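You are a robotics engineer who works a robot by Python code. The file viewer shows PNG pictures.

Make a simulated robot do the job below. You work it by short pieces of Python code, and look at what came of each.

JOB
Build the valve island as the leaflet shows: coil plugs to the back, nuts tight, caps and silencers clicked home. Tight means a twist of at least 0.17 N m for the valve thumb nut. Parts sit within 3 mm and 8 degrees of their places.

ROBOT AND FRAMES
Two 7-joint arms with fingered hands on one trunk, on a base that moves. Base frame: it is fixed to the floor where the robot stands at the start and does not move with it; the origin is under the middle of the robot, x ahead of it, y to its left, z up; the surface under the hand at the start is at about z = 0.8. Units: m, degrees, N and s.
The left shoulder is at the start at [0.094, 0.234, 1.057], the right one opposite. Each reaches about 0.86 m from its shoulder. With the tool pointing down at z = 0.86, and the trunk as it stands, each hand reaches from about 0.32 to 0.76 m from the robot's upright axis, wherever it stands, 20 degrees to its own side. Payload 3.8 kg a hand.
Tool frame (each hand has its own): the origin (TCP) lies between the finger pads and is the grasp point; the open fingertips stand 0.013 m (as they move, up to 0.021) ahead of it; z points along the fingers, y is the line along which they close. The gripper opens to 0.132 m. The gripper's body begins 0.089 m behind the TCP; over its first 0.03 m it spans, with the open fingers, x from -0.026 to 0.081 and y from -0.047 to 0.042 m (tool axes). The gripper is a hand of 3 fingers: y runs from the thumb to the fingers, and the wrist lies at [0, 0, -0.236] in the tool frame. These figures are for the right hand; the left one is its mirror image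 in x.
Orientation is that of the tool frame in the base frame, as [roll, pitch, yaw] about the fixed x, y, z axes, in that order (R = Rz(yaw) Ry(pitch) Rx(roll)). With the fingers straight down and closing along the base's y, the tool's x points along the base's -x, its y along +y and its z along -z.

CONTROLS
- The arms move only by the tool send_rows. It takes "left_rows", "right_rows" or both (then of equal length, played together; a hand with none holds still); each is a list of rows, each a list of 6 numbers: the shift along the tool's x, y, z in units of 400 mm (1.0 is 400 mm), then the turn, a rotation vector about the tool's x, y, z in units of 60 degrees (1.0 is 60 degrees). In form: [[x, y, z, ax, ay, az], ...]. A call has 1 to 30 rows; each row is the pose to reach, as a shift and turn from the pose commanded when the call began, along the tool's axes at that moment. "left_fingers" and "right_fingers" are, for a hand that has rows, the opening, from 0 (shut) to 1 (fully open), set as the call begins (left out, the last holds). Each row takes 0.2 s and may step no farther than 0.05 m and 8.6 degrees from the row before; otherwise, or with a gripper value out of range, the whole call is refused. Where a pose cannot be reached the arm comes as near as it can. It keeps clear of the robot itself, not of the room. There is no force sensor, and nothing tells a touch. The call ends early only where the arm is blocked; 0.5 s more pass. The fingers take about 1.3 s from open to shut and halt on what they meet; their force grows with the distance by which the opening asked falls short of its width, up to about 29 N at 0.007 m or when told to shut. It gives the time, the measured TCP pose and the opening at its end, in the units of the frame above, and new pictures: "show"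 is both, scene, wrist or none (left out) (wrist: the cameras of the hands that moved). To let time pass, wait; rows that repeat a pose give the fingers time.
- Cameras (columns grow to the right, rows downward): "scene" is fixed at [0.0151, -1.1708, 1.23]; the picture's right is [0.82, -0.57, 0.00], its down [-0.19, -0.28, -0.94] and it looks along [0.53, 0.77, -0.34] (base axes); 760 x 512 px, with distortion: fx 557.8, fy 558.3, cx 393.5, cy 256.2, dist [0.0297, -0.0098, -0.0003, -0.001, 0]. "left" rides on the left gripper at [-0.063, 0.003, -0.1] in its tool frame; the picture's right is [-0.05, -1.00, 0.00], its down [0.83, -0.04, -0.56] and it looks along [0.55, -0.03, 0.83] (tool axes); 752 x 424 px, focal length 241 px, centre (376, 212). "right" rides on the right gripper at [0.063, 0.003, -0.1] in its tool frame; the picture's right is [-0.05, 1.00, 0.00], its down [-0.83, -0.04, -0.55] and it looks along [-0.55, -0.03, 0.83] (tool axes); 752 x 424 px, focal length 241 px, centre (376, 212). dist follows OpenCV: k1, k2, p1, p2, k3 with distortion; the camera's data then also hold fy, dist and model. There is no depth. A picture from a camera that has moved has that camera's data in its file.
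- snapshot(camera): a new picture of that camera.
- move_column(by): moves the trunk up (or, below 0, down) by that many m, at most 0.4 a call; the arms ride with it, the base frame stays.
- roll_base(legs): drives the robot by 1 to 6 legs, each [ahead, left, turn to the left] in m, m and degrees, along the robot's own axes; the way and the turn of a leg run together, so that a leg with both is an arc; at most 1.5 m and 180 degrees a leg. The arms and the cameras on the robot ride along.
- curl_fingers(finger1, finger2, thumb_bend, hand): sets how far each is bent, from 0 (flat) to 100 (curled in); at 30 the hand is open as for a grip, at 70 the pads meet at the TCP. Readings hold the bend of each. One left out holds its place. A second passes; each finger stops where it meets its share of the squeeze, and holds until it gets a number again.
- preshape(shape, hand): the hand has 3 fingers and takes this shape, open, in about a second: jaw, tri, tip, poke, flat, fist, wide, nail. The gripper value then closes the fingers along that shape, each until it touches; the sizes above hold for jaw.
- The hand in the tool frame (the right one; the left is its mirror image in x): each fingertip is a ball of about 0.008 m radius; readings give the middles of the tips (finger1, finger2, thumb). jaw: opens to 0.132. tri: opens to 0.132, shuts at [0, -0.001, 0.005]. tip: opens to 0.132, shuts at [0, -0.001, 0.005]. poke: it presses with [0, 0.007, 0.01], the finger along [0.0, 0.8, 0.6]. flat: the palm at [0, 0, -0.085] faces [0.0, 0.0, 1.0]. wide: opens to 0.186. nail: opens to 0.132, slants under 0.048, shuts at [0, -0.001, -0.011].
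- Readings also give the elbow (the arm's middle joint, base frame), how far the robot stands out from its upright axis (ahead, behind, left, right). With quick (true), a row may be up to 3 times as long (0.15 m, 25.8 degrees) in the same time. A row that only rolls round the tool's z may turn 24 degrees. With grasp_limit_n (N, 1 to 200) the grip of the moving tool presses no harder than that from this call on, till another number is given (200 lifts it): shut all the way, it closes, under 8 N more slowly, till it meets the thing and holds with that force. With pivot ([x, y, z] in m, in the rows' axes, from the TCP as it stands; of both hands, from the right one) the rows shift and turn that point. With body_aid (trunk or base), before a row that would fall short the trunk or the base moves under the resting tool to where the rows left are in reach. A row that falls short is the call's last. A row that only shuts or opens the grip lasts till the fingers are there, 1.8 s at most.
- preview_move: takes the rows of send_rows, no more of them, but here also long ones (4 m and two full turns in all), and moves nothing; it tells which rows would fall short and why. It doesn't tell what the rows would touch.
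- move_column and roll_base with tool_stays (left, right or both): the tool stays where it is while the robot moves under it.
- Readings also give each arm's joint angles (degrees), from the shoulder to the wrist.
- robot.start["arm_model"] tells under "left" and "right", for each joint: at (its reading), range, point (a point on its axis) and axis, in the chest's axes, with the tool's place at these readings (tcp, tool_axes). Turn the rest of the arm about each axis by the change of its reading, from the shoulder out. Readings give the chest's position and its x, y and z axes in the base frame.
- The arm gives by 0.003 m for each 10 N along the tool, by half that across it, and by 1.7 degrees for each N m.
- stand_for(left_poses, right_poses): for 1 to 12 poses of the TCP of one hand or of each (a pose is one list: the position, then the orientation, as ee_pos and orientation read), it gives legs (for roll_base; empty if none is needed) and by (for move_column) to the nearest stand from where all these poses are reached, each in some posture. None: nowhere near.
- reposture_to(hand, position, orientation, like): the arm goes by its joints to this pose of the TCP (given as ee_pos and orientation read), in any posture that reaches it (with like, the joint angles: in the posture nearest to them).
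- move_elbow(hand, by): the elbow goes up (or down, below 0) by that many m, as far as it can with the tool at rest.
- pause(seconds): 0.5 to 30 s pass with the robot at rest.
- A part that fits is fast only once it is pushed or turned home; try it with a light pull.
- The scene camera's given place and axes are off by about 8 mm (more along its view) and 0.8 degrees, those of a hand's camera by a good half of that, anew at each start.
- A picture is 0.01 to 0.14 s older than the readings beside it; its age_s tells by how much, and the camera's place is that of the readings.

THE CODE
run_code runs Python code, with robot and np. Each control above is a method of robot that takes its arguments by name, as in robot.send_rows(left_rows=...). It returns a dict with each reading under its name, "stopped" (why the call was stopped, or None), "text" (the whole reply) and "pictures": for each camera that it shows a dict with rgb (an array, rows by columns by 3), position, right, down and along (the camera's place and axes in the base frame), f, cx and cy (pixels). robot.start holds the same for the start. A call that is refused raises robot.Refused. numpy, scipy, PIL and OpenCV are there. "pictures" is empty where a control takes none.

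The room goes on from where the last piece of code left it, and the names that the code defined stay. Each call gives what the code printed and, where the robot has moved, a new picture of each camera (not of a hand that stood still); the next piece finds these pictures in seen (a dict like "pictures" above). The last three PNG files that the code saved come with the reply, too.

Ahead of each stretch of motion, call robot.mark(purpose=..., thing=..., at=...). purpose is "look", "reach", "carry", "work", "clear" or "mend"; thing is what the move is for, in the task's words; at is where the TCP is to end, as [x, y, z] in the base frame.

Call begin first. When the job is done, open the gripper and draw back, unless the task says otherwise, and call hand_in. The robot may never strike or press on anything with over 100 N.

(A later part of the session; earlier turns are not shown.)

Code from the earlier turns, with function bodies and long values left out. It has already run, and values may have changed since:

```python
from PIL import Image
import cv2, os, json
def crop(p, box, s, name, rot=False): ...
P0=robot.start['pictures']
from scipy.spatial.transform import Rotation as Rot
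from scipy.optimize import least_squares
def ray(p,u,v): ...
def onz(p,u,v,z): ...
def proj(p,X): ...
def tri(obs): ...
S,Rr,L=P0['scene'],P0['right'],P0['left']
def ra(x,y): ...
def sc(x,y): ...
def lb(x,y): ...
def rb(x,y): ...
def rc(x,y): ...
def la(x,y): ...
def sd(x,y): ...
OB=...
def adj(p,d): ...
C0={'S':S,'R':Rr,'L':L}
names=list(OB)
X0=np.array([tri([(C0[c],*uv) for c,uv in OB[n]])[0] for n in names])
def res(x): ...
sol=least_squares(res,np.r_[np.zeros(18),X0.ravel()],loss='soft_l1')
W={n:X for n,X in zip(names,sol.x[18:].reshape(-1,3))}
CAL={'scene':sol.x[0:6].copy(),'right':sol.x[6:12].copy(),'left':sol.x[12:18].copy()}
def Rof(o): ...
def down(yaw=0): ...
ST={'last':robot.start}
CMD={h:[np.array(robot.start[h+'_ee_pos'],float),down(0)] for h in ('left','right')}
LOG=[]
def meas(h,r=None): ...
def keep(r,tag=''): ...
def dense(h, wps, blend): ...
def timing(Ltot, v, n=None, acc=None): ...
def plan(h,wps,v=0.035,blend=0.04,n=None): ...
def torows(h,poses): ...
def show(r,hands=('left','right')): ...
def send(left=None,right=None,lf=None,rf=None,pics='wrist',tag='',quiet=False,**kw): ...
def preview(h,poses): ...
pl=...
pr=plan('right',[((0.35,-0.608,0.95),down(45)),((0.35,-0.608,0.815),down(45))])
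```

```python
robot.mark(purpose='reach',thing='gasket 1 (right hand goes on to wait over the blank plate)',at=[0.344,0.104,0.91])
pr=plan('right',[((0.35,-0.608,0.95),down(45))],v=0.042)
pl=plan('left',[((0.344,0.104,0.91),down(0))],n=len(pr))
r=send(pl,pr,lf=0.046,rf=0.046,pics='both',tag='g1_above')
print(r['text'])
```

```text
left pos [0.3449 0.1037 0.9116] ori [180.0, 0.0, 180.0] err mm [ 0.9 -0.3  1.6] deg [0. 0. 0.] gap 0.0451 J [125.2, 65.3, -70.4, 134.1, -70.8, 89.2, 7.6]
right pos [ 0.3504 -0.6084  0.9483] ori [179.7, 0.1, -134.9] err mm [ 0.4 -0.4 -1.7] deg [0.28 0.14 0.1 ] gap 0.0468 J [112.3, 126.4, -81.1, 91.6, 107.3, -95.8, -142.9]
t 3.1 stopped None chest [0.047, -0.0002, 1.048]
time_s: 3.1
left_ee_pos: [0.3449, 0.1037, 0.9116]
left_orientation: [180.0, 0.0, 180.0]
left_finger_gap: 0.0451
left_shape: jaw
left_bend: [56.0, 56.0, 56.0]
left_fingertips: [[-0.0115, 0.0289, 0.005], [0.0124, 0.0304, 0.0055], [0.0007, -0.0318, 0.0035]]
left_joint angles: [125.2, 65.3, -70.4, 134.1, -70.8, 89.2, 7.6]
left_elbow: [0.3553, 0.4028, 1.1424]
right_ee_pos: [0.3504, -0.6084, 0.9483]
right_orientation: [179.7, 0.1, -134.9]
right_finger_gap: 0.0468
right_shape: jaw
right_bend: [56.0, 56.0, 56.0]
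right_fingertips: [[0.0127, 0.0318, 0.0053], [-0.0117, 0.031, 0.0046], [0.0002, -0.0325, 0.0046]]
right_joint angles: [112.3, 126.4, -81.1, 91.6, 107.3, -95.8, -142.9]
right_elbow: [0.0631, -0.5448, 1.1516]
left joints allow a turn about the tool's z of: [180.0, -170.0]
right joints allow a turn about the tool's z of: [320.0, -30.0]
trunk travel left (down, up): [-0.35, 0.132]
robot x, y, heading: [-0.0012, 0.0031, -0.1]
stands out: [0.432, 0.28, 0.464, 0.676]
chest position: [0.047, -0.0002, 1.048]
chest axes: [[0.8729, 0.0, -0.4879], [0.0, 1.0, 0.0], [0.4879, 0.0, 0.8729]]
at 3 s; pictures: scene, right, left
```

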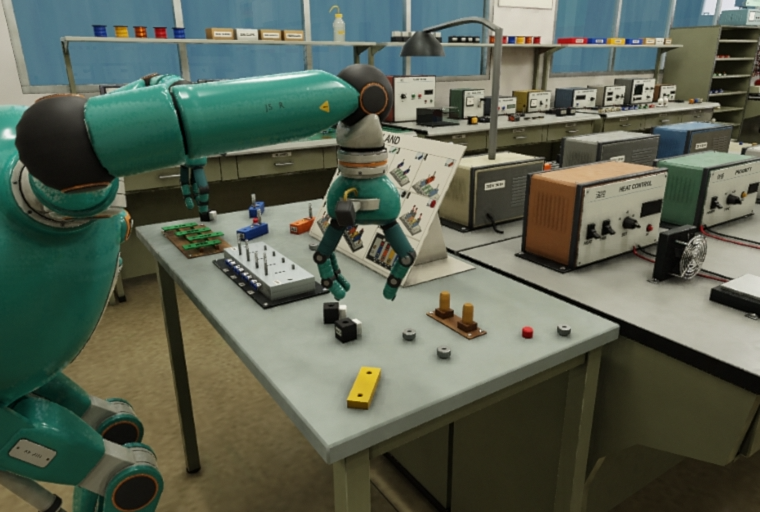

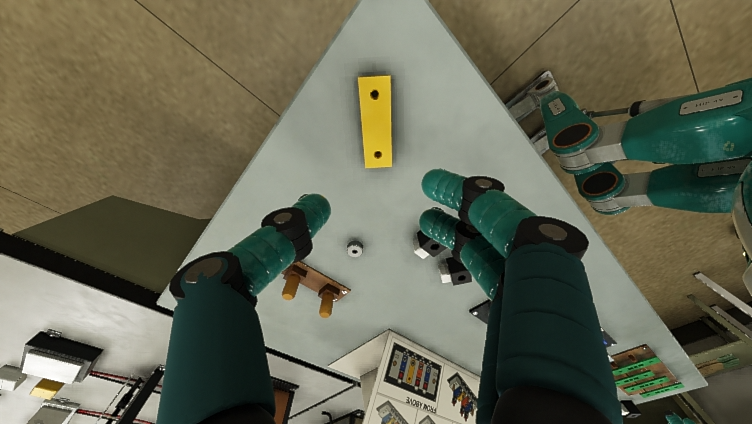

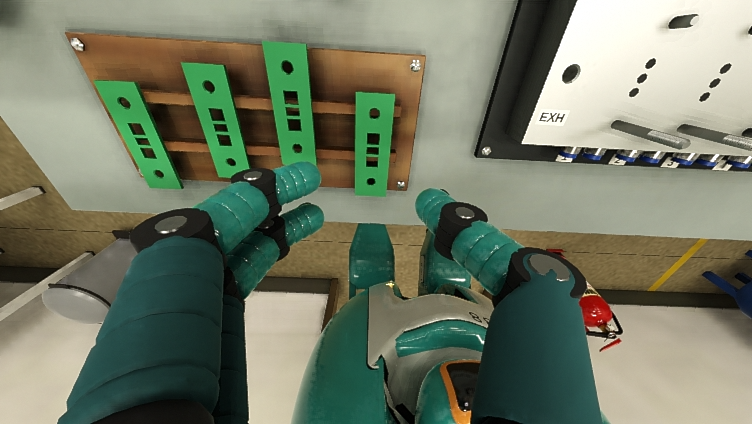

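```python
P1=r['pictures']
print({k:v for k,v in P1['left'].items() if k!='rgb'})
crop(P1['scene'],(300,180,430,310),8,'a.png')
crop(P1['left'],(240,30,480,240),5,'b.png')
crop(P1['left'],(470,0,752,190),5,'c.png')
for k in range(3):
    s=robot.snapshot(camera='left'); p=s['pictures']['left']; print(p['position'],p['along'],p['right'], s.get('left_ee_pos'), s.get('left_fingertips'), s.get('time_s'))
print(s['text'])
```

```text
{'position': array([0.4067, 0.1065, 1.012 ]), 'right': array([ 0.052 , -0.9986, -0.0009]), 'down': array([-0.8313, -0.0438,  0.5541]), 'along': array([-0.5534, -0.0281, -0.8325]), 'f': 240.7, 'cx': 376.0, 'cy': 212.0, 'age_s': 0.046}
[0.4067 0.1065 1.012 ] [-0.5534 -0.0281 -0.8325] [ 0.052  -0.9986 -0.0009] None None None
[0.4067 0.1065 1.012 ] [-0.5534 -0.0281 -0.8325] [ 0.052  -0.9986 -0.0009] None None None
[0.4067 0.1065 1.012 ] [-0.5534 -0.0281 -0.8325] [ 0.052  -0.9986 -0.0009] None None None
taken
at 3 s; pictures: a.png, b.png, c.png
```

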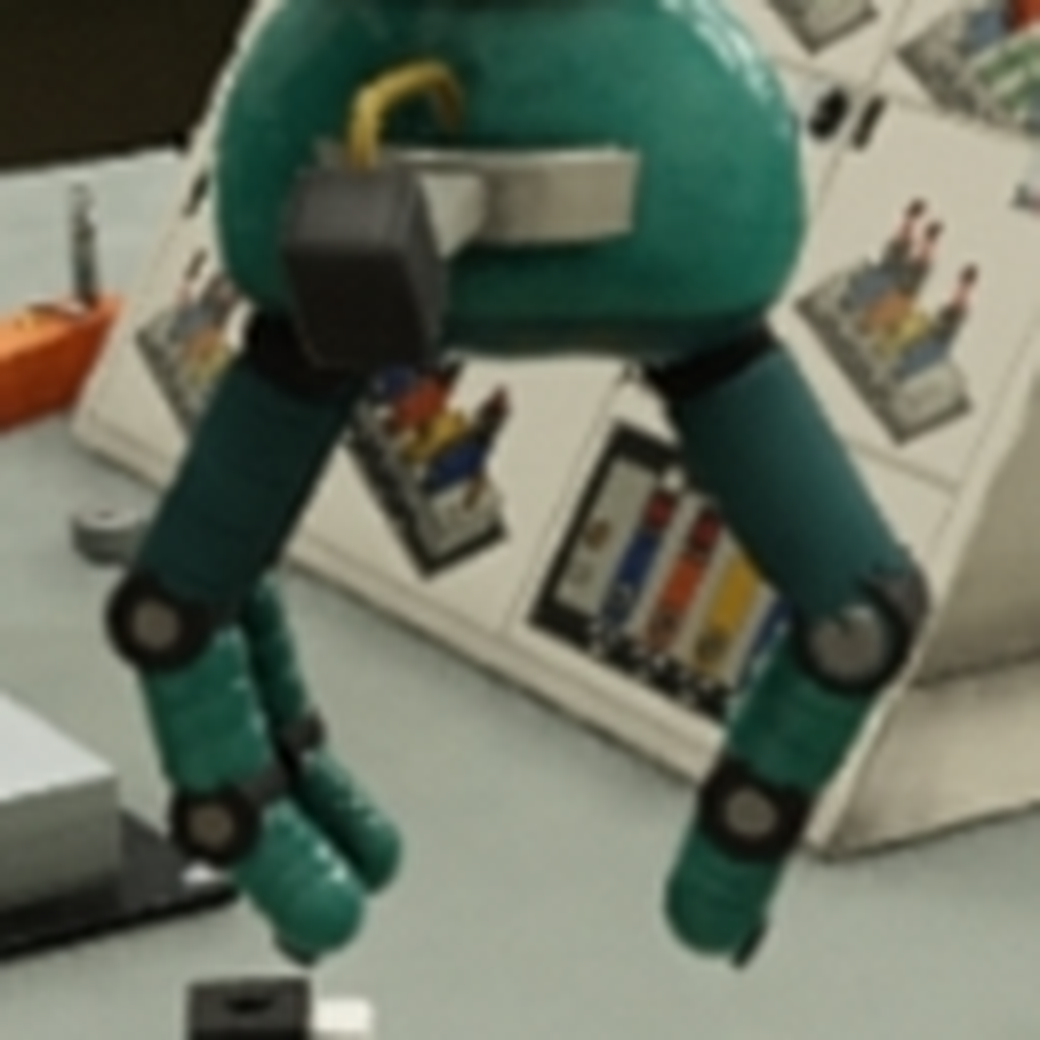

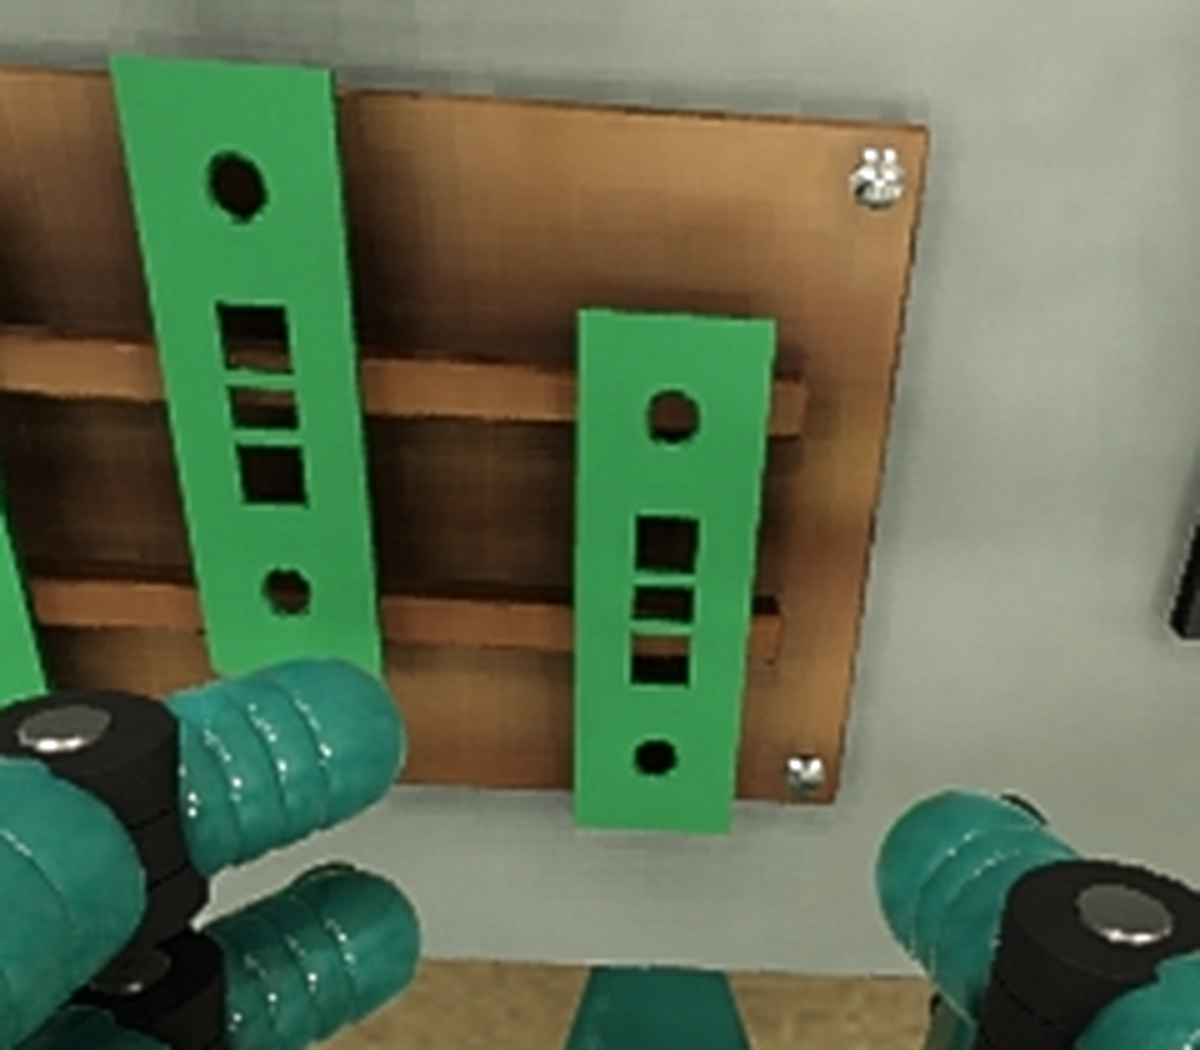

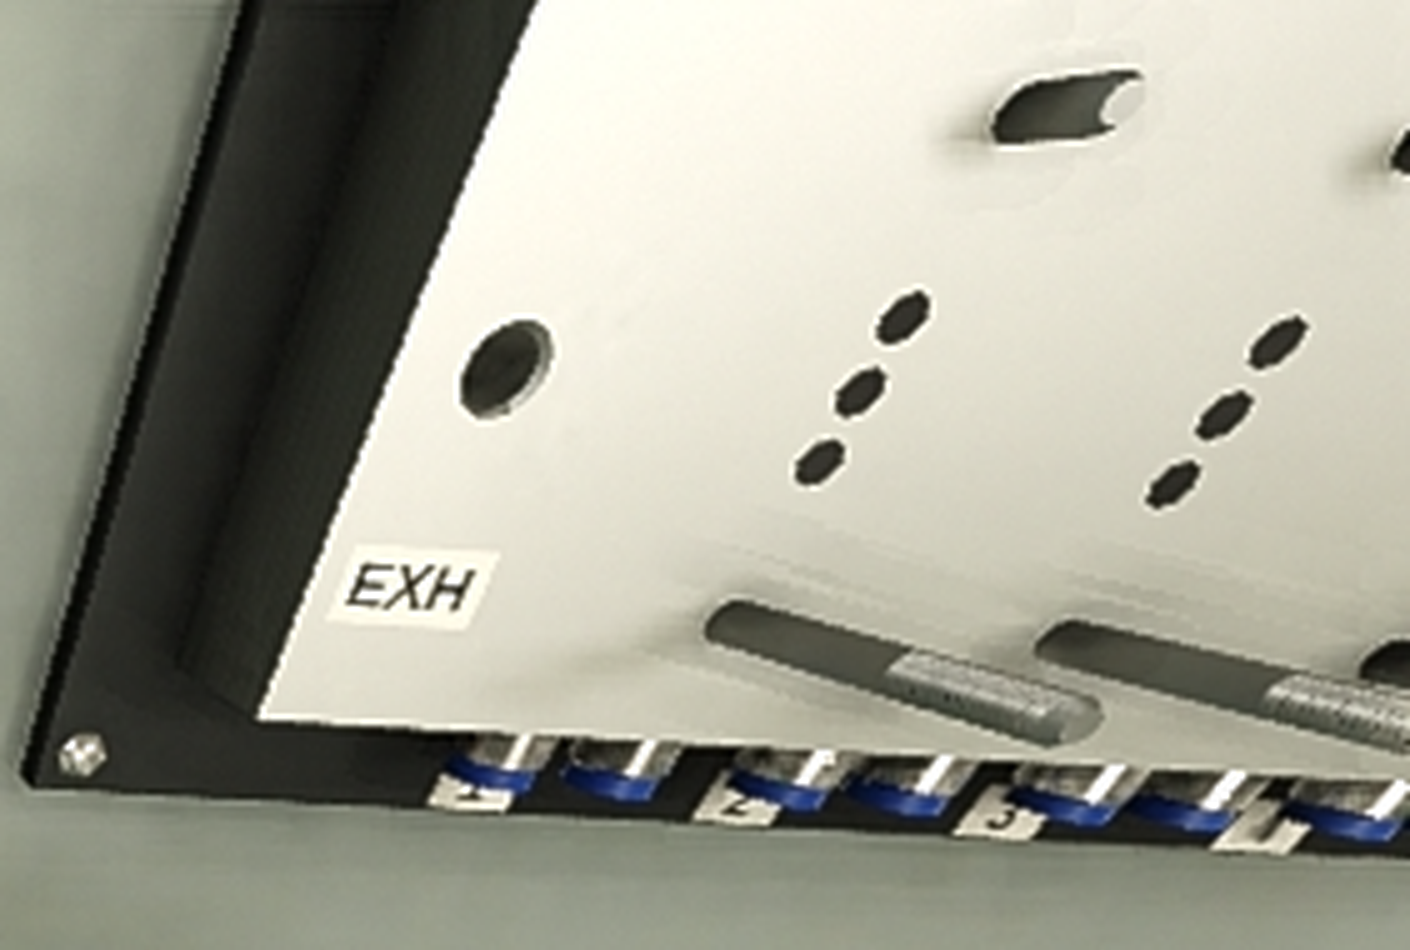

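```python
from scipy import ndimage as ndi
print([(i,q['cam'],q['tag']) for i,q in enumerate(LOG)])
def cal(p): return adj(p,CAL[p['cam']])
def chan(p,kind):
    a=p['rgb'].astype(float)
    return {'gray':a.mean(2),'green':a[...,1]-0.5*(a[...,0]+a[...,2]),'G':a[...,1],'R':a[...,0],'B':a[...,2],'red':a[...,0]-0.5*(a[...,1]+a[...,2]),'yellow':0.5*(a[...,0]+a[...,1])-a[...,2],'blue':a[...,2]-a[...,0]}[kind]
def blob(p,uv,rad,kind='gray',lo=None):
    # centroid of a dark spot near uv
    im=chan(p,kind); u,v=uv
    if not(rad+2<u<im.shape[1]-rad-3 and rad+2<v<im.shape[0]-rad-3): return None
    k=6; w=rad*1.8+2
    g=np.arange(-w,w+1e-6,1/k); U,V=np.meshgrid(u+g,v+g)
    pa=ndi.map_coordinates(im,[V,U],order=1,mode='nearest')
    hi=np.percentile(pa,75); l=pa[(U-u)**2+(V-v)**2<(rad+1)**2].min() if lo is None else lo
    m=pa<(hi+l)/2; lab,n=ndi.label(m)
    if n==0 or hi-l<25: return None
    cs=[(U[lab==i].mean(),V[lab==i].mean(),(lab==i).sum()/k/k) for i in range(1,n+1)]
    c=min(cs,key=lambda c:np.hypot(c[0]-u,c[1]-v))
    return np.array(c)
def mark(p,box,s,name,pts=(),curves=(),rot=False):
    im=Image.fromarray(p['rgb']).crop(box); im=np.array(im.resize((int(im.width*s),int(im.height*s)),Image.BICUBIC))
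    f=lambda q:((np.asarray(q)[...,:2]+.5-box[:2])*s)
    for q in pts:
        x,y=f(q); cv2.drawMarker(im,(int(round(x)),int(round(y))),(255,0,255),cv2.MARKER_CROSS,9,1)
    for c in curves:
        cv2.polylines(im,[np.round(f(c)*16).astype(np.int32)],False,(255,0,0),1,cv2.LINE_AA,4)
    im=Image.fromarray(im)
    (im.rotate(180) if rot else im).save(name)
idx={(q['cam'],q['tag']):i for i,q in enumerate(LOG)}
OBS=[]  # (pic index, name, u, v, sigma)
for n in names:
    for c,uv in OB[n]:
        i=idx[({'S':'scene','R':'right','L':'left'}[c],'start')]; sg=0.4
        if n[0]=='p' or (n[0]=='g' and len(n)==3):
            b=blob(LOG[i],uv,1.2 if n[0]=='p' else 2.2,'gray' if n[0]=='p' else 'green',None if n[0]=='p' else 20)
            if b is not None and np.hypot(*(b[:2]-uv))<0.7: uv=b[:2]; sg=0.2
            else: print('no',n,c,b,uv)
        OBS.append((i,n,uv[0],uv[1],sg))
i=idx[('left','g1_above')]; p=cal(LOG[i]); pts=[]
for n in names:
    if (n[0]=='p' and n[1] in '12') or n[0]=='g':
        if n=='g3f' and False: continue
        uv=proj(p,W[n]); b=blob(p,uv,4.5 if n[0]=='p' else 6,'gray' if n[0]=='p' else 'green',None if n[0]=='p' else 20)
        print(n,uv,b)
        if b is not None: OBS.append((i,n,b[0],b[1],0.2)); pts.append(b)
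mark(p,(60,20,752,220),2,'a.png',pts)
crop(P1['right'],(270,60,480,330),4,'b.png')
crop(P1['right'],(590,320,720,424),7,'c.png')
```

```text
[(0, 'scene', 'start'), (1, 'right', 'start'), (2, 'left', 'start'), (3, 'scene', 'g1_above'), (4, 'right', 'g1_above'), (5, 'left', 'g1_above')]
g1f [371.3844 178.8925] [370.5801 181.1145  46.    ]
g1b [374.7503 110.3644] [374.0307 113.0251  90.4167]
g2f [297.6215 145.6467] [297.0753 147.9356  65.8333]
g2b [286.7997  63.1944] [286.9049  66.8686 116.7222]
g3f [230.4527 159.7911] [230.7568 161.5847  51.4167]
g3b [208.0687  83.664 ] [208.6408  86.0816  99.3611]
g4f [158.3781 171.8766] [158.8003 173.482   49.8333]
g4b [122.9792  99.8804] [123.988  102.1959  90.75  ]
p10 [651.8331  59.1188] [650.2358  63.2073  69.0833]
p11 [643.1572  73.7233] [641.5748  78.048   62.7222]
p12 [634.6276  88.2183] [633.4595  92.0557  58.6667]
p20 [726.5732  63.6175] [725.007   68.1525  66.6944]
p21 [715.9545  78.487 ] [714.3103  82.6861  62.1389]
p22 [705.658   92.7352] [704.1784  96.4665  57.    ]
at 3 s; pictures: a.png, b.png, c.png
```

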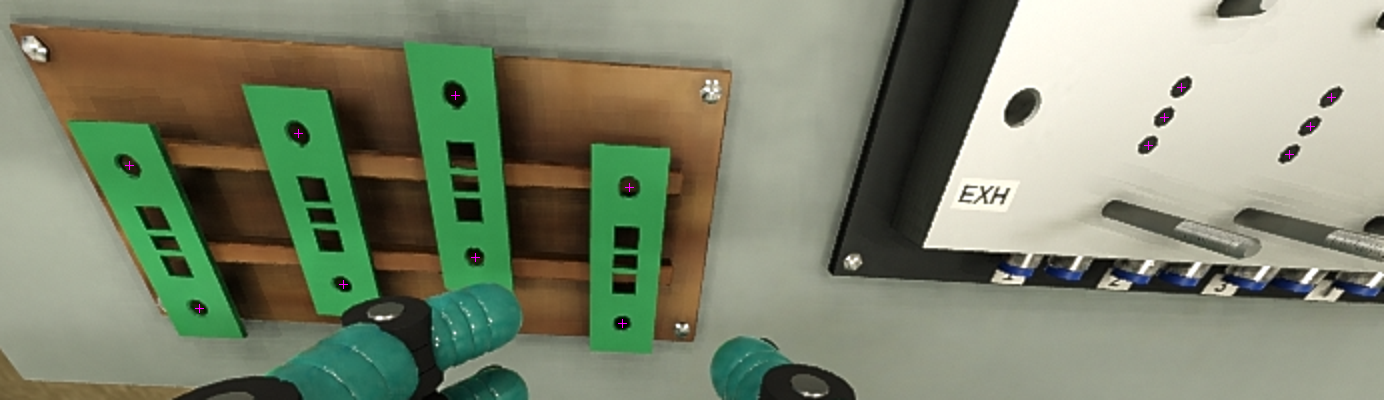

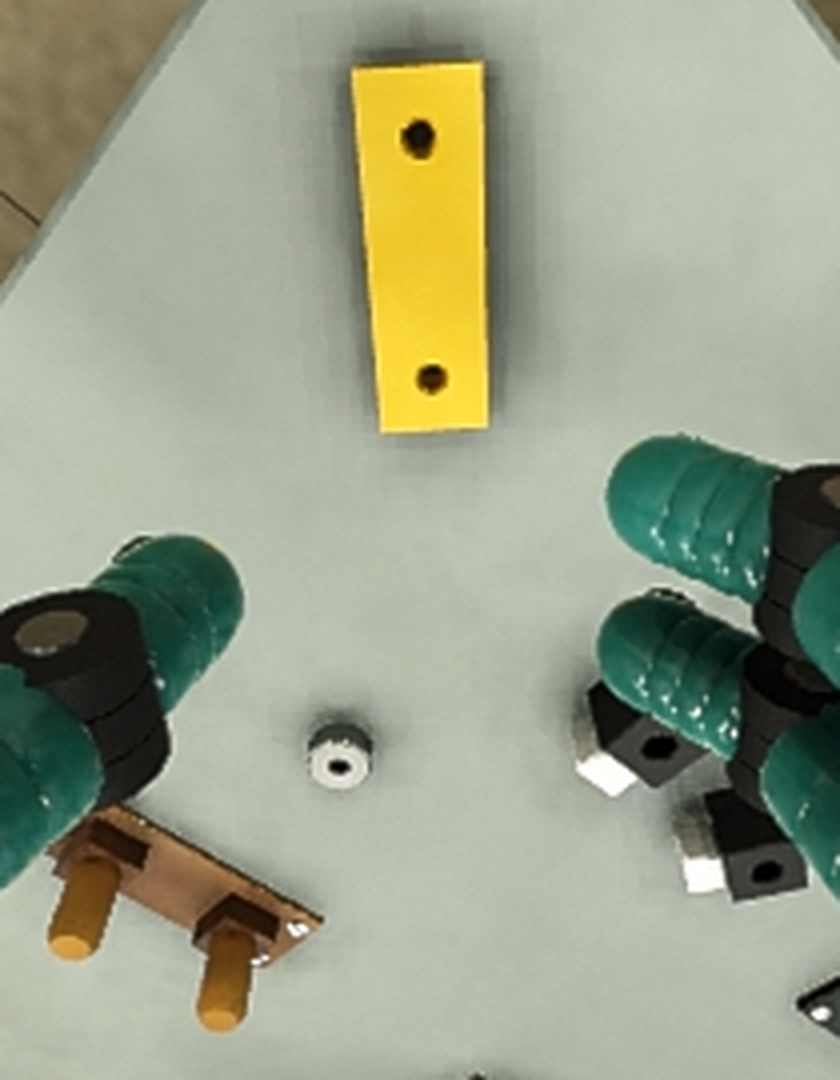

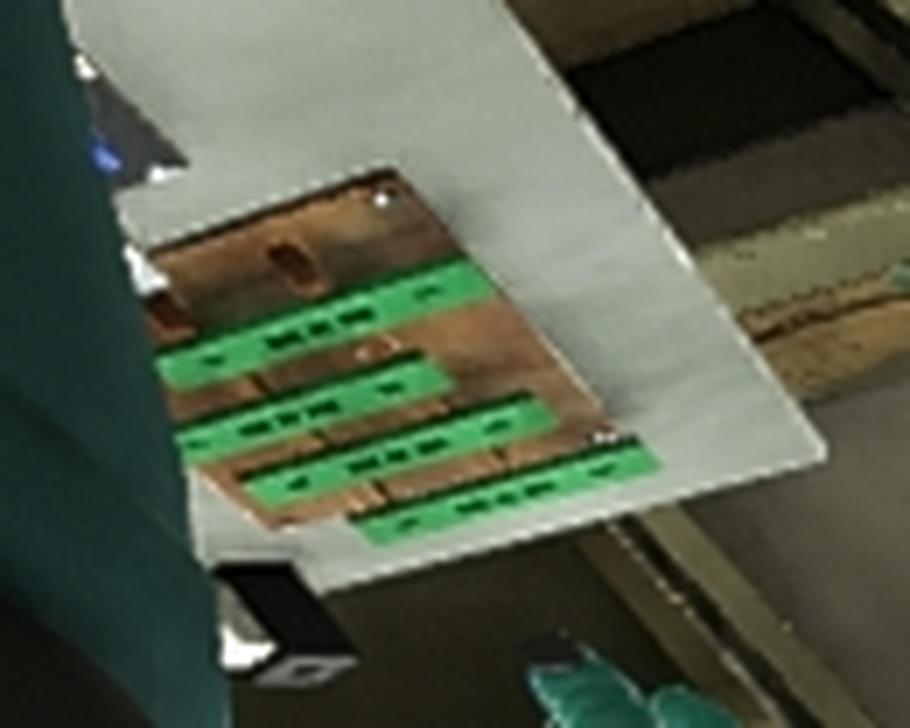

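```python
def edges(im,pts,nrm,w=3,sign=0,thr=6):
    # strongest gradient along normals; sign=-1: value falls along the normal
    t=np.arange(-w,w+1e-6,0.2)
    S_=pts[:,None,:]+t[None,:,None]*nrm[:,None,:]
    if im.ndim==2:
        v=ndi.map_coordinates(im,[S_[...,1],S_[...,0]],order=1,mode='nearest')
        g=ndi.gaussian_filter1d(v,2.5,axis=1,order=1,mode='nearest')*5
        g=np.abs(g) if sign==0 else g*sign
    else:
        g=np.sqrt(sum((ndi.gaussian_filter1d(ndi.map_coordinates(im[...,c],[S_[...,1],S_[...,0]],order=1,mode='nearest'),2.5,axis=1,order=1,mode='nearest')*5)**2 for c in range(3))/3)
    k=g[:,1:-1].argmax(1)+1; ii=np.arange(len(k))
    a,b,c=g[ii,k-1],g[ii,k],g[ii,k+1]
    off=t[k]+0.2*np.clip(0.5*(a-c)/(a-2*b+c-1e-9),-1,1)
    ok=(b>thr)&(k>1)&(k<len(t)-2)&(pts[:,0]>2)&(pts[:,1]>2)&(pts[:,0]<im.shape[1]-3)&(pts[:,1]<im.shape[0]-3)
    return pts+off[:,None]*nrm, ok
def tipfit(p,X,a0,a1,r=0.0078):
    # sphere outline near X, arc a0..a1 (deg, image angle); returns pixel of centre, angular radius
    a=p['rgb'].astype(float); im=(a[...,1]-a[...,0])/(a[...,1]+a[...,0]+20)*255
    o=np.array(p['position']); d=X-o; al=np.arcsin(r/np.linalg.norm(d)); d/=np.linalg.norm(d)
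    for w in (8,4,2):
        e1=np.array(p['right'])-d*(d@p['right']); e1/=np.linalg.norm(e1); e2=np.cross(d,e1)
        th=np.radians(np.linspace(a0,a1,40))
        pt=proj(p,o+d*np.cos(al)+np.sin(al)*(np.cos(th)[:,None]*e1+np.sin(th)[:,None]*e2))
        n=pt-proj(p,o+d); n/=np.linalg.norm(n,axis=1)[:,None]
        e,ok=edges(im,pt,n,w,-1,5)
        D=np.array([ray(p,*q)[1] for q in e[ok]])
        def f(x):
            dd=d+x[0]*e1+x[1]*e2; dd/=np.linalg.norm(dd); return (np.arccos(D@dd)-x[2])*240
        s=least_squares(f,[0,0,al],loss='soft_l1',f_scale=0.3)
        d=d+s.x[0]*e1+s.x[1]*e2; d/=np.linalg.norm(d); al=s.x[2]
    return proj(p,o+d),al,e[ok],np.sqrt(np.mean(s.fun**2))
TIPS=[]
for i,q in enumerate(LOG):
    h=q['cam']
    if h=='scene': continue
    p=cal(q); pos,R=meas(h,q['rd']); allp=[]
    for k,t in enumerate(q['rd'][h+'_fingertips']):
        X=pos+R.apply(t); side=proj(p,X)[0]<376
        if k==1 and q['tag']=='start': continue
        if k==1: arc=(-50,70) if side else (110,230)
        elif k==0: arc=(-100,70) if side else (110,280)
        else: arc=(-60,50) if side else (130,240)
        uv,al,e,rms=tipfit(p,X,*arc)
        print(i,h,k,proj(p,X),uv,'r',np.sin(al)*np.linalg.norm(X-p['position']),rms)
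        TIPS.append((i,k,uv,al)); allp+=list(e)+[uv]
    if q['tag']=='g1_above': mark(p,(260,140,480,260),5,f'{h}.png',allp)
```

```text
1 right 0 [523.1923 168.6193] [525.9064 179.9863] r 0.00734381632255844 0.4965877298695467
1 right 2 [225.8232 203.4559] [238.7039 209.4418] r 0.005051009758793765 0.4429835906142226
2 left 0 [216.9099 172.8646] [206.8553 173.981 ] r 0.007910512280210042 0.3325479891943564
2 left 2 [514.759 207.383] [523.8444 210.6797] r 0.010884681082183987 0.4501078275623911
4 right 0 [435.1369 174.0992] [436.5391 184.0587] r 0.007131272875869236 0.1254548719128471
4 right 1 [429.944  216.2085] [435.7628 223.8755] r 0.00878639861686635 0.5906428553285695
4 right 2 [308.9755 202.3533] [312.8222 210.0975] r 0.008508727692838588 0.3326309921669211
5 left 0 [313.1357 176.4014] [304.0078 177.2977] r 0.007438183799299205 0.18570980740374401
5 left 1 [314.7605 216.7936] [308.7438 217.8953] r 0.007539530573503579 0.1793396469196299
5 left 2 [434.9809 204.924 ] [434.0593 205.4687] r 0.00943660766248343 0.23771959991091648
at 3 s; pictures: right.png, left.png
```

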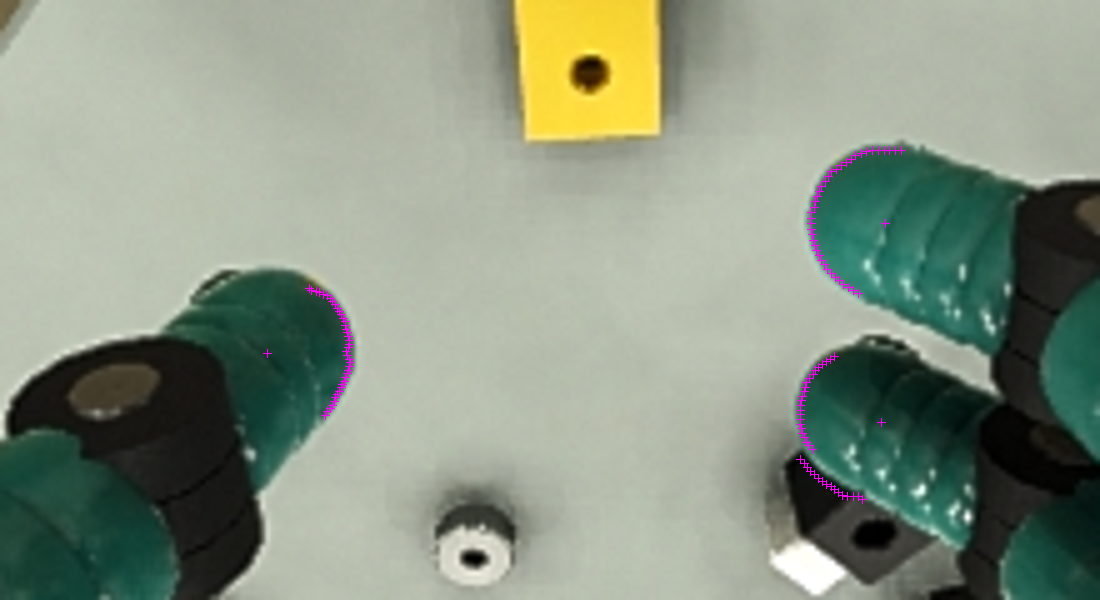

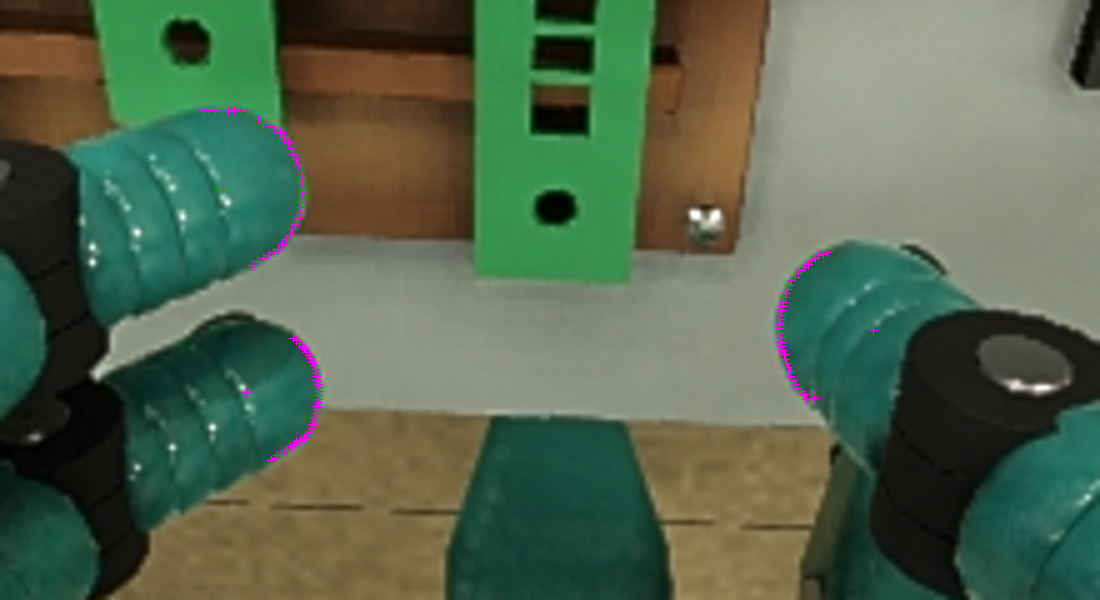

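```python
def tipfit2(p,X,a0,a1,r,uv0=None):
    a=p['rgb'].astype(float); im=(a[...,1]-a[...,0])/(a[...,1]+a[...,0]+20)*255
    o=np.array(p['position']); d=X-o; al=np.arcsin(r/np.linalg.norm(d)); d/=np.linalg.norm(d)
    if uv0 is not None: d=ray(p,*uv0)[1]
    for w in (4,2,1.5):
        e1=np.array(p['right'])-d*(d@p['right']); e1/=np.linalg.norm(e1); e2=np.cross(d,e1)
        th=np.radians(np.linspace(a0,a1,40))
        pt=proj(p,o+d*np.cos(al)+np.sin(al)*(np.cos(th)[:,None]*e1+np.sin(th)[:,None]*e2))
        n=pt-proj(p,o+d); n/=np.linalg.norm(n,axis=1)[:,None]
        e,ok=edges(p['rgb'].astype(float),pt,n,w,0,5)
        D=np.array([ray(p,*q)[1] for q in e[ok]])
        def f(x):
            dd=d+x[0]*e1+x[1]*e2; dd/=np.linalg.norm(dd); return (np.arccos(D@dd)-al)*240
        s=least_squares(f,[0,0],loss='soft_l1',f_scale=0.3)
        d=d+s.x[0]*e1+s.x[1]*e2; d/=np.linalg.norm(d)
    return proj(p,o+d),np.sqrt(np.mean(s.fun**2))
TIPO=[]
def addtips(i,ks=(0,1,2),guess=None):
    q=LOG[i]; h=q['cam']; p=cal(q); pos,R=meas(h,q['rd'])
    for k in ks:
        X=pos+R.apply(q['rd'][h+'_fingertips'][k]); side=proj(p,X)[0]<376
        arc=[(-100,70),(-60,70),(-80,50)][k]
        if not side: arc=(180-arc[1],180-arc[0])
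        uv,rms=tipfit2(p,X,*arc,[0.0075,0.0075,0.0085][k],None if guess is None else guess[k])
        print(i,h,k,uv,rms); TIPO.append((i,X,uv))
addtips(1,(0,2),{0:(526,180),2:(232,211)}); addtips(2,(0,2),{0:(207,174),2:(519,208)})
addtips(4,(0,1,2),{0:(436.5,184),1:(433,222),2:(312.8,210)}); addtips(5,(0,1,2),{0:(304,177.3),1:(308.7,218),2:(432,205)})
def r4(x,y): return (270+x/4-.5,60+y/4-.5)
for n,uv in dict(blB=r4(418,139),blA=r4(431,379),nut1=r4(339,766),coil2=r4(659,745),coil1=r4(766,871),sFR=r4(821,1013),wFR=(590+382/7-.5,320+197/7-.5),g1f=(590+428/7-.5,320+292/7-.5),g1b=(590+212/7-.5,320+360/7-.5),g3f=(590+500/7-.5,320+425/7-.5),g3b=(590+298/7-.5,320+483/7-.5),g4f=(590+603/7-.5,320+470/7-.5),g4b=(590+406/7-.5,320+523/7-.5)).items(): OBS.append((4,n,*uv,0.4))
def l5(x,y): return (470+x/5-.5,y/5-.5)
for n,uv in dict(tFL=l5(258,719),sFL=l5(83,753),st1=l5(1076,719),wBR=(240+877/5-.5,30+180/5-.5),wFR=(240+804/5-.5,30+773/5-.5),wBL=(77,44)).items(): OBS.append((5,n,*uv,0.5))
OBS=[o for o in OBS if o[1]!='wBL']
LEVEL=[lambda n:n[0]=='p' and n[1].isdigit(),lambda n:n[0]=='t' or n[:2]=='ex',lambda n:n[0]=='g' and len(n)==3,lambda n:n[:3]=='nut',lambda n:n[:4]=='coil']
def bundle(verbose=True):
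    global W,CAL,DP
    nm=sorted({o[1] for o in OBS}); pi=sorted({o[0] for o in OBS if LOG[o[0]]['cam']!='scene'})
    cs=['scene','right','left']; ni={n:k for k,n in enumerate(nm)}
    for n in nm:
        if n not in W: W[n]=tri([(cal(LOG[o[0]]),o[2],o[3]) for o in OBS if o[1]==n])[0]
    x0=np.r_[np.concatenate([CAL[c] for c in cs]),np.zeros(6*len(pi)),np.concatenate([W[n] for n in nm])]
    grp={}
    for o in OBS: grp.setdefault(o[0],[]).append(o)
    G={i:(np.array([ni[o[1]] for o in g]),np.array([o[2:4] for o in g]),np.array([o[4] for o in g])) for i,g in grp.items()}
    lv=[[ni[n] for n in nm if f(n)] for f in LEVEL]
    def f(x):
        X=x[18+6*len(pi):].reshape(-1,3); r=[]
        for i,(ii,uv,sg) in G.items():
            c=cs.index(LOG[i]['cam']); d=x[6*c:6*c+6].copy()
            if i in pi: k=pi.index(i); d=d+x[18+6*k:24+6*k]
            r.append(((proj(adj(LOG[i],d),X[ii])-uv)/sg[:,None]).ravel())
        for i,Xt,uv in TIPO:
            c=cs.index(LOG[i]['cam']); r.append((proj(adj(LOG[i],x[6*c:6*c+6]),Xt)-uv)/0.9)
        for i,s in enumerate([1,.55,.55]): r+= [x[6*i:6*i+3]/(0.006*s),x[6*i+3:6*i+6]/(0.009*s)]
        r.append((x[18:18+6*len(pi)].reshape(-1,6)/np.r_[[0.0003]*3,[0.001]*3]).ravel())
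        for g in lv:
            if g: r.append((X[g,2]-X[g,2].mean())/0.00015)
        return np.concatenate(r)
    s=least_squares(f,x0,loss='soft_l1',x_scale=0.001)
    CAL={c:s.x[6*i:6*i+6].copy() for i,c in enumerate(cs)}
    DP={i:s.x[18+6*k:24+6*k] for k,i in enumerate(pi)}
    for n,X in zip(nm,s.x[18+6*len(pi):].reshape(-1,3)): W[n]=X
    cov=np.linalg.inv(s.jac.T@s.jac)
    print('rms',np.sqrt(np.mean(s.fun**2)))
    for i,c in enumerate(cs): print(c,CAL[c]*1000,'+-',np.sqrt(np.diag(cov))[6*i:6*i+6]*1000)
    if verbose:
        for i in DP: print(i,DP[i]*1000)
    return s
s=bundle()
for n in sorted(W): print(n,W[n])
```

```text
1 right 0 [525.3176 179.6775] 0.2811254126424711
1 right 2 [232.9113 212.7469] 0.27793328997331396
2 left 0 [207.989  173.4823] 0.27875884746415414
2 left 2 [517.5315 208.5128] 0.3419132724464004
4 right 0 [436.6938 183.9203] 0.18140881031120615
4 right 1 [432.6239 222.6447] 0.391181862890028
4 right 2 [313.8186 209.727 ] 0.2076087643244632
5 left 0 [304.6281 177.3405] 0.27553075467895705
5 left 1 [309.3233 217.7175] 0.2234857681215263
5 left 2 [431.4378 204.8669] 0.31104014331449076
rms 10.043944394330637
scene [ -5.7898   5.8792 -10.0295   4.279   -0.966    3.3822] +- [1.978  2.5232 3.2405 2.6088 1.952  2.9075]
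right [ 0.2768 -4.4144 -1.9031  1.5882  2.19   -1.8302] +- [0.3472 0.4113 0.5027 2.0203 1.438  1.2877]
left [ 3.8245 -0.9157  3.055   2.1346 -2.6525  6.4011] +- [0.4074 0.3528 0.5671 2.1606 1.2186 1.7082]
1 [-0.092  -0.1852  0.358   1.0883 -0.6456  0.3388]
2 [-0.2141  0.1435 -0.0637 -0.0157  0.1966  1.7242]
4 [ 0.0253  0.1519 -0.2603 -0.8281  0.6997 -0.2718]
5 [ 0.1076 -0.1585  0.0013  0.1161 -0.3208 -1.0214]
blA [ 0.3628 -0.5935  0.8122]
blB [ 0.3233 -0.6334  0.8123]
cap0 [0.5313 0.2521 0.8119]
coil0 [0.4321 0.362  0.83  ]
coil1 [ 0.4102 -0.3977  0.83  ]
coil2 [ 0.3977 -0.4679  0.83  ]
exR [ 0.3993 -0.2564  0.8342]
g1b [0.3687 0.1023 0.8192]
g1f [0.3126 0.103  0.8192]
g2b [0.3953 0.1624 0.8192]
g2f [0.3393 0.163  0.8192]
g3b [0.3811 0.2191 0.8192]
g3f [0.3252 0.2196 0.8192]
g4b [0.3677 0.284  0.8192]
g4f [0.3115 0.2841 0.8192]
nut0 [ 0.5598 -0.035   0.8138]
nut1 [ 0.4811 -0.5272  0.8139]
nut2 [ 0.4905 -0.6032  0.8139]
p10 [ 0.4084 -0.0662  0.8348]
p11 [ 0.4004 -0.0661  0.8348]
p12 [ 0.3924 -0.066   0.8348]
p20 [ 0.408  -0.1142  0.8348]
p21 [ 0.4    -0.1141  0.8349]
p22 [ 0.392  -0.1141  0.8348]
p30 [ 0.4075 -0.1624  0.8348]
p31 [ 0.3995 -0.1622  0.8348]
p32 [ 0.3916 -0.1621  0.8348]
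p40 [ 0.4071 -0.2104  0.8348]
p41 [ 0.3992 -0.2102  0.8348]
p42 [ 0.3911 -0.2102  0.8348]
sBL [0.462  0.0049 0.8083]
sBR [ 0.4588 -0.2817  0.8082]
sFL [0.3407 0.005  0.8071]
sFR [ 0.3395 -0.2805  0.8074]
st1 [ 0.373  -0.0658  0.8798]
st2 [ 0.3726 -0.1138  0.8796]
st3 [ 0.3724 -0.1616  0.8658]
st4 [ 0.3722 -0.2098  0.8799]
tBL [ 0.4464 -0.007   0.8342]
tBR [ 0.4438 -0.2702  0.8342]
tFL [ 0.3558 -0.0059  0.8342]
tFR [ 0.3544 -0.2712  0.8342]
vB1tube [0.5056 0.1567 0.8649]
vB2tube [0.556  0.3203 0.8666]
wBL [0.4044 0.3112 0.8099]
wBR [0.3996 0.0741 0.8052]
wFR [0.3039 0.0748 0.8052]
at 3 s; pictures: none, as the robot has not moved
```

```python
def calx(i):
    q=LOG[i]; return adj(q,CAL[q['cam']]+DP.get(i,0))
def outl(th=1.0):
    bad=[]
    for o in OBS:
        e=proj(calx(o[0]),W[o[1]])-o[2:4]
        if np.hypot(*e)>th: print(o[:2],e); bad.append((o,np.hypot(*e)))
    for i,X,uv in TIPO: print('tip',i,proj(cal(LOG[i]),X)-uv)
    return bad
bad=outl()
OBS=[o for o in OBS if not any(o is b and e>1.5 for b,e in bad)]
s=bundle()
p=calx(5)
for nme,(x,y) in dict(BL=(580,310),BR=(776,320),FL=(576,827),FR=(730,833)).items(): print(nme,onz(p,240+x/5-.5,30+y/5-.5,W['g1b'][2]))
print(W['g1f'],W['g1b'],W['p11'],W['p41'],W['st1'],W['st3'],W['st4'])
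```

```text
(0, 'tFL') [-0.8635 -0.6971]
(0, 'st3') [0.0115 1.1035]
(0, 'cap0') [0.715  0.7638]
(4, 'sFR') [ 67.871 -35.56 ]
tip 1 [-0.6263 -1.6967]
tip 1 [-0.3103 -0.2699]
tip 2 [-0.1833 -0.0296]
tip 2 [-2.9813 -0.5173]
tip 4 [ 1.3147 -0.3641]
tip 4 [0.1819 1.3792]
tip 4 [0.2003 1.3863]
tip 5 [ 2.0685 -0.5467]
tip 5 [-0.0827  0.4268]
tip 5 [0.9594 0.8464]
rms 0.5835857118862443
scene [ -5.9364   5.4472 -10.6076   3.8657  -0.8025   3.5357] +- [1.98   2.5065 3.1626 2.5993 1.9497 2.9023]
right [ 0.2867 -4.4178 -1.9008  1.5744  2.0971 -1.6783] +- [0.3477 0.4125 0.4994 2.054  1.4475 1.2978]
left [ 3.8451 -0.9007  3.0472  2.2075 -2.7624  6.5977] +- [0.4061 0.353  0.5644 2.1619 1.2218 1.7042]
1 [-0.0898 -0.1963  0.3266  1.2025 -0.679   0.3722]
2 [-0.198   0.14   -0.0679 -0.0058  0.2242  1.7426]
4 [ 0.0183  0.157  -0.2401 -0.8938  0.7135 -0.2919]
5 [ 0.1002 -0.1534  0.0042  0.1069 -0.3514 -0.9934]
BL [0.3824 0.1161 0.8192]
BR [0.3824 0.0882 0.8192]
FL [0.2982 0.1169 0.8192]
FR [0.2982 0.0891 0.8192]
[0.3126 0.103  0.8192] [0.3687 0.1023 0.8192] [ 0.4004 -0.0661  0.8348] [ 0.3991 -0.2102  0.8349] [ 0.373  -0.0659  0.8798] [ 0.3723 -0.1616  0.8659] [ 0.3721 -0.2098  0.88  ]
at 3 s; pictures: none, as the robot has not moved
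```

```python
p=calx(5)
for nme,(x,y) in dict(r1back=(470,358),r1front=(470,417),r2back=(470,596),r2front=(470,648),r1end=(803,380),r1end2=(800,436),r2end=(780,615),r2end2=(775,655)).items(): print(nme,onz(p,240+x/5-.5,30+y/5-.5,0.816))
p=calx(1)
for nme,(x,y) in dict(r1=(960,640),r1b=(960,662),r2=(925,758),r2b=(925,782)).items(): print(nme,onz(p,*rb(x,y),0.816))
crop(LOG[5],(330,80,430,200),9,'a.png')
crop(LOG[3],(155,205,240,262),14,'b.png')
for yaw in (90,-90):
    pl=plan('left',[((0.3406,0.1027,0.86),down(yaw)),((0.3406,0.1027,0.822),),((0.3406,0.1027,0.91),),((0.399,-0.21,0.91),),((0.399,-0.21,0.84),)],v=0.045); print(yaw,len(pl)); preview('left',pl)
```

```text
r1back [0.3749 0.1325 0.816 ]
r1front [0.3667 0.1329 0.816 ]
r2back [0.339  0.1344 0.816 ]
r2front [0.33   0.1348 0.816 ]
r1end [0.3742 0.0832 0.816 ]
r1end2 [0.3662 0.0829 0.816 ]
r2end [0.3381 0.0834 0.816 ]
r2end2 [0.3311 0.0836 0.816 ]
r1 [0.3717 0.0786 0.816 ]
r1b [0.3646 0.0766 0.816 ]
r2 [0.3362 0.079  0.816 ]
r2b [0.3293 0.0769 0.816 ]
90 22
every row is in reach
left fingertips at the last pose, as now bent (base frame): [[0.369, -0.198, 0.836], [0.369, -0.222, 0.836], [0.431, -0.21, 0.837]]
-90 22
every row is in reach
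left fingertips at the last pose, as now bent (base frame): [[0.429, -0.222, 0.836], [0.429, -0.198, 0.836], [0.367, -0.21, 0.837]]
at 3 s; pictures: scene, a.png, b.png
```

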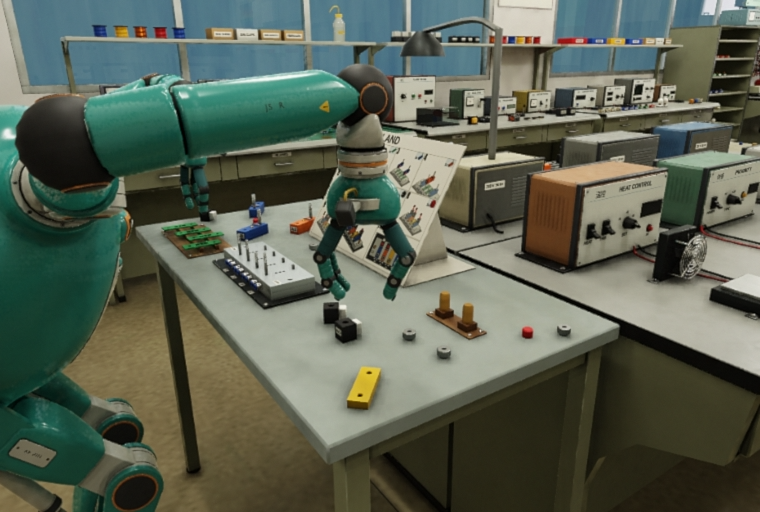

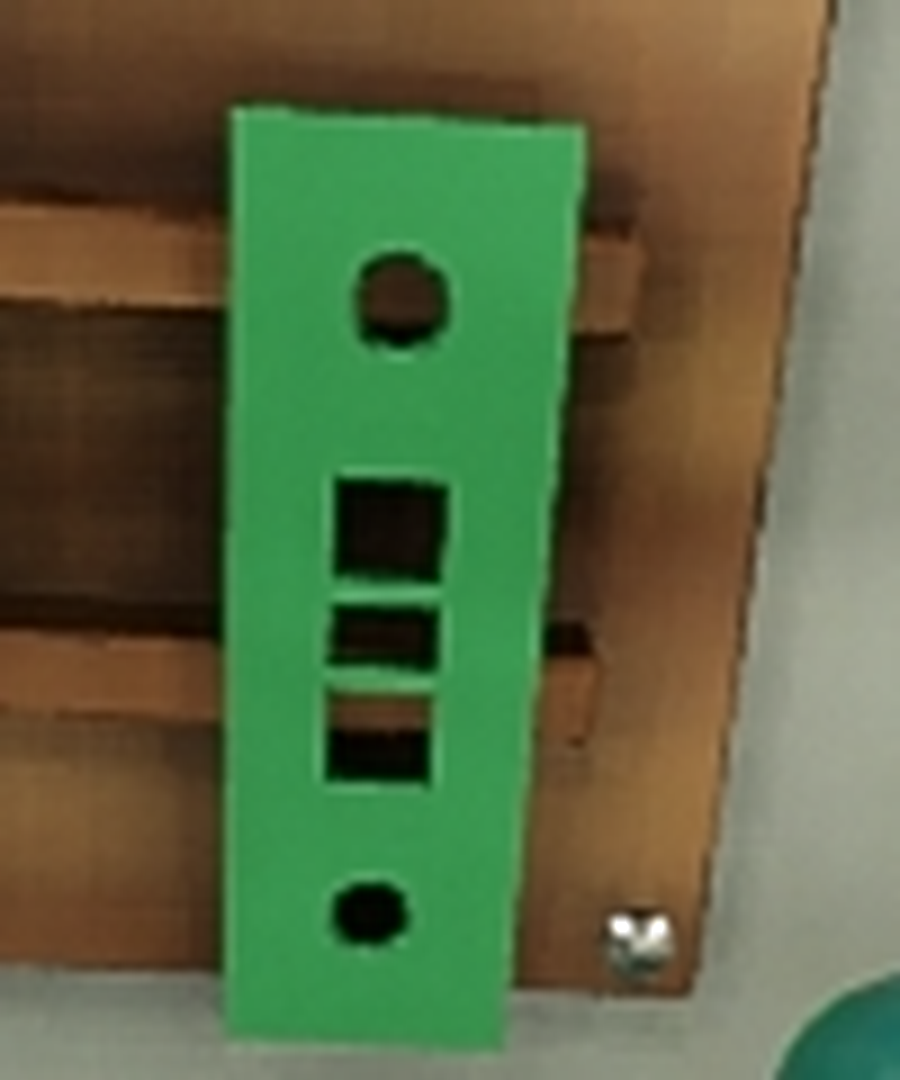

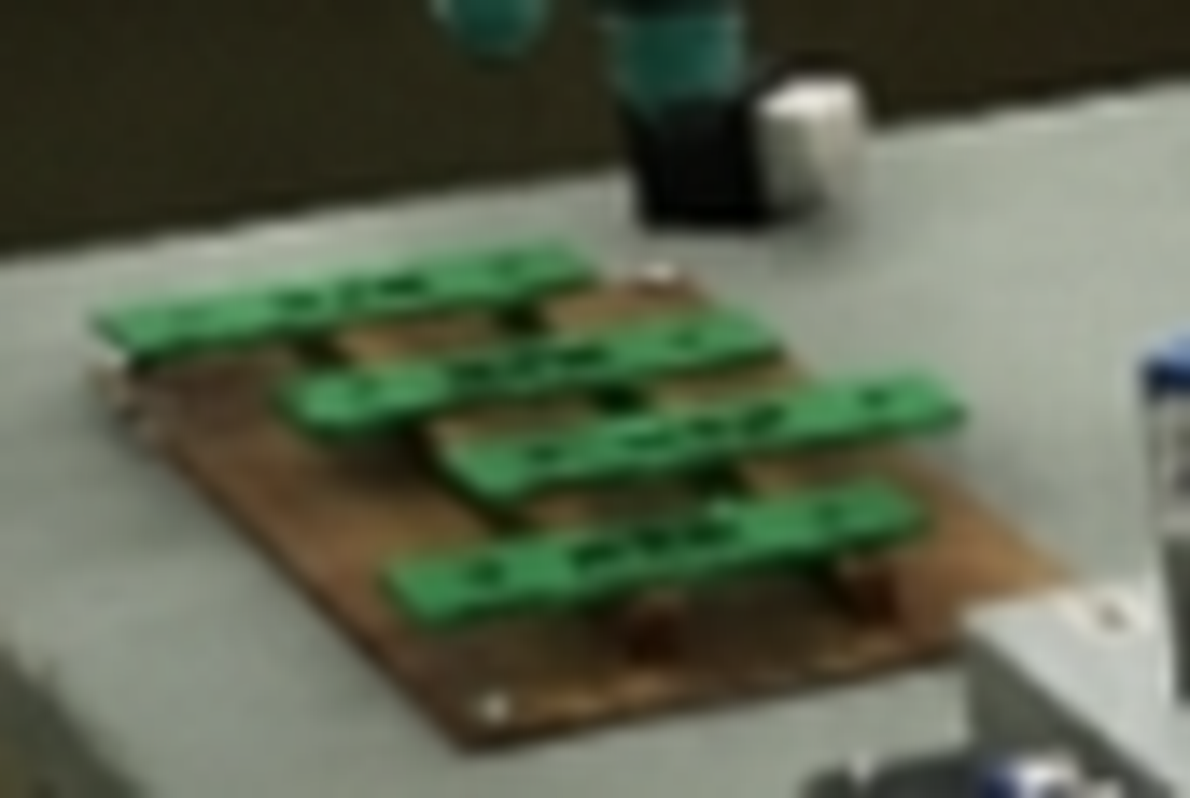

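```python
robot.mark(purpose='reach',thing='gasket 1',at=[0.3406,0.1027,0.822])
pl=plan('left',[((0.340,0.103,0.85),down(89.3))],v=0.042)
r=send(pl,lf=0.100,pics='both',tag='g1_pre')
print(r['left_fingertips'])
```

```text
left pos [0.3411 0.1019 0.85  ] ori [179.9, 0.1, -90.4] err mm [ 1.1 -1.1  0. ] deg [0.1 0.1 0.3] gap 0.0996 J [122.1, 63.4, -80.5, 137.3, -81.2, 81.5, 99.7]
t 6.1 stopped None chest [0.0457, 0.0001, 1.0514]
[[-0.0121, 0.0583, 0.0045], [0.0124, 0.0579, 0.0051], [0.0, -0.0591, 0.0037]]
at 6 s; pictures: scene, left
```

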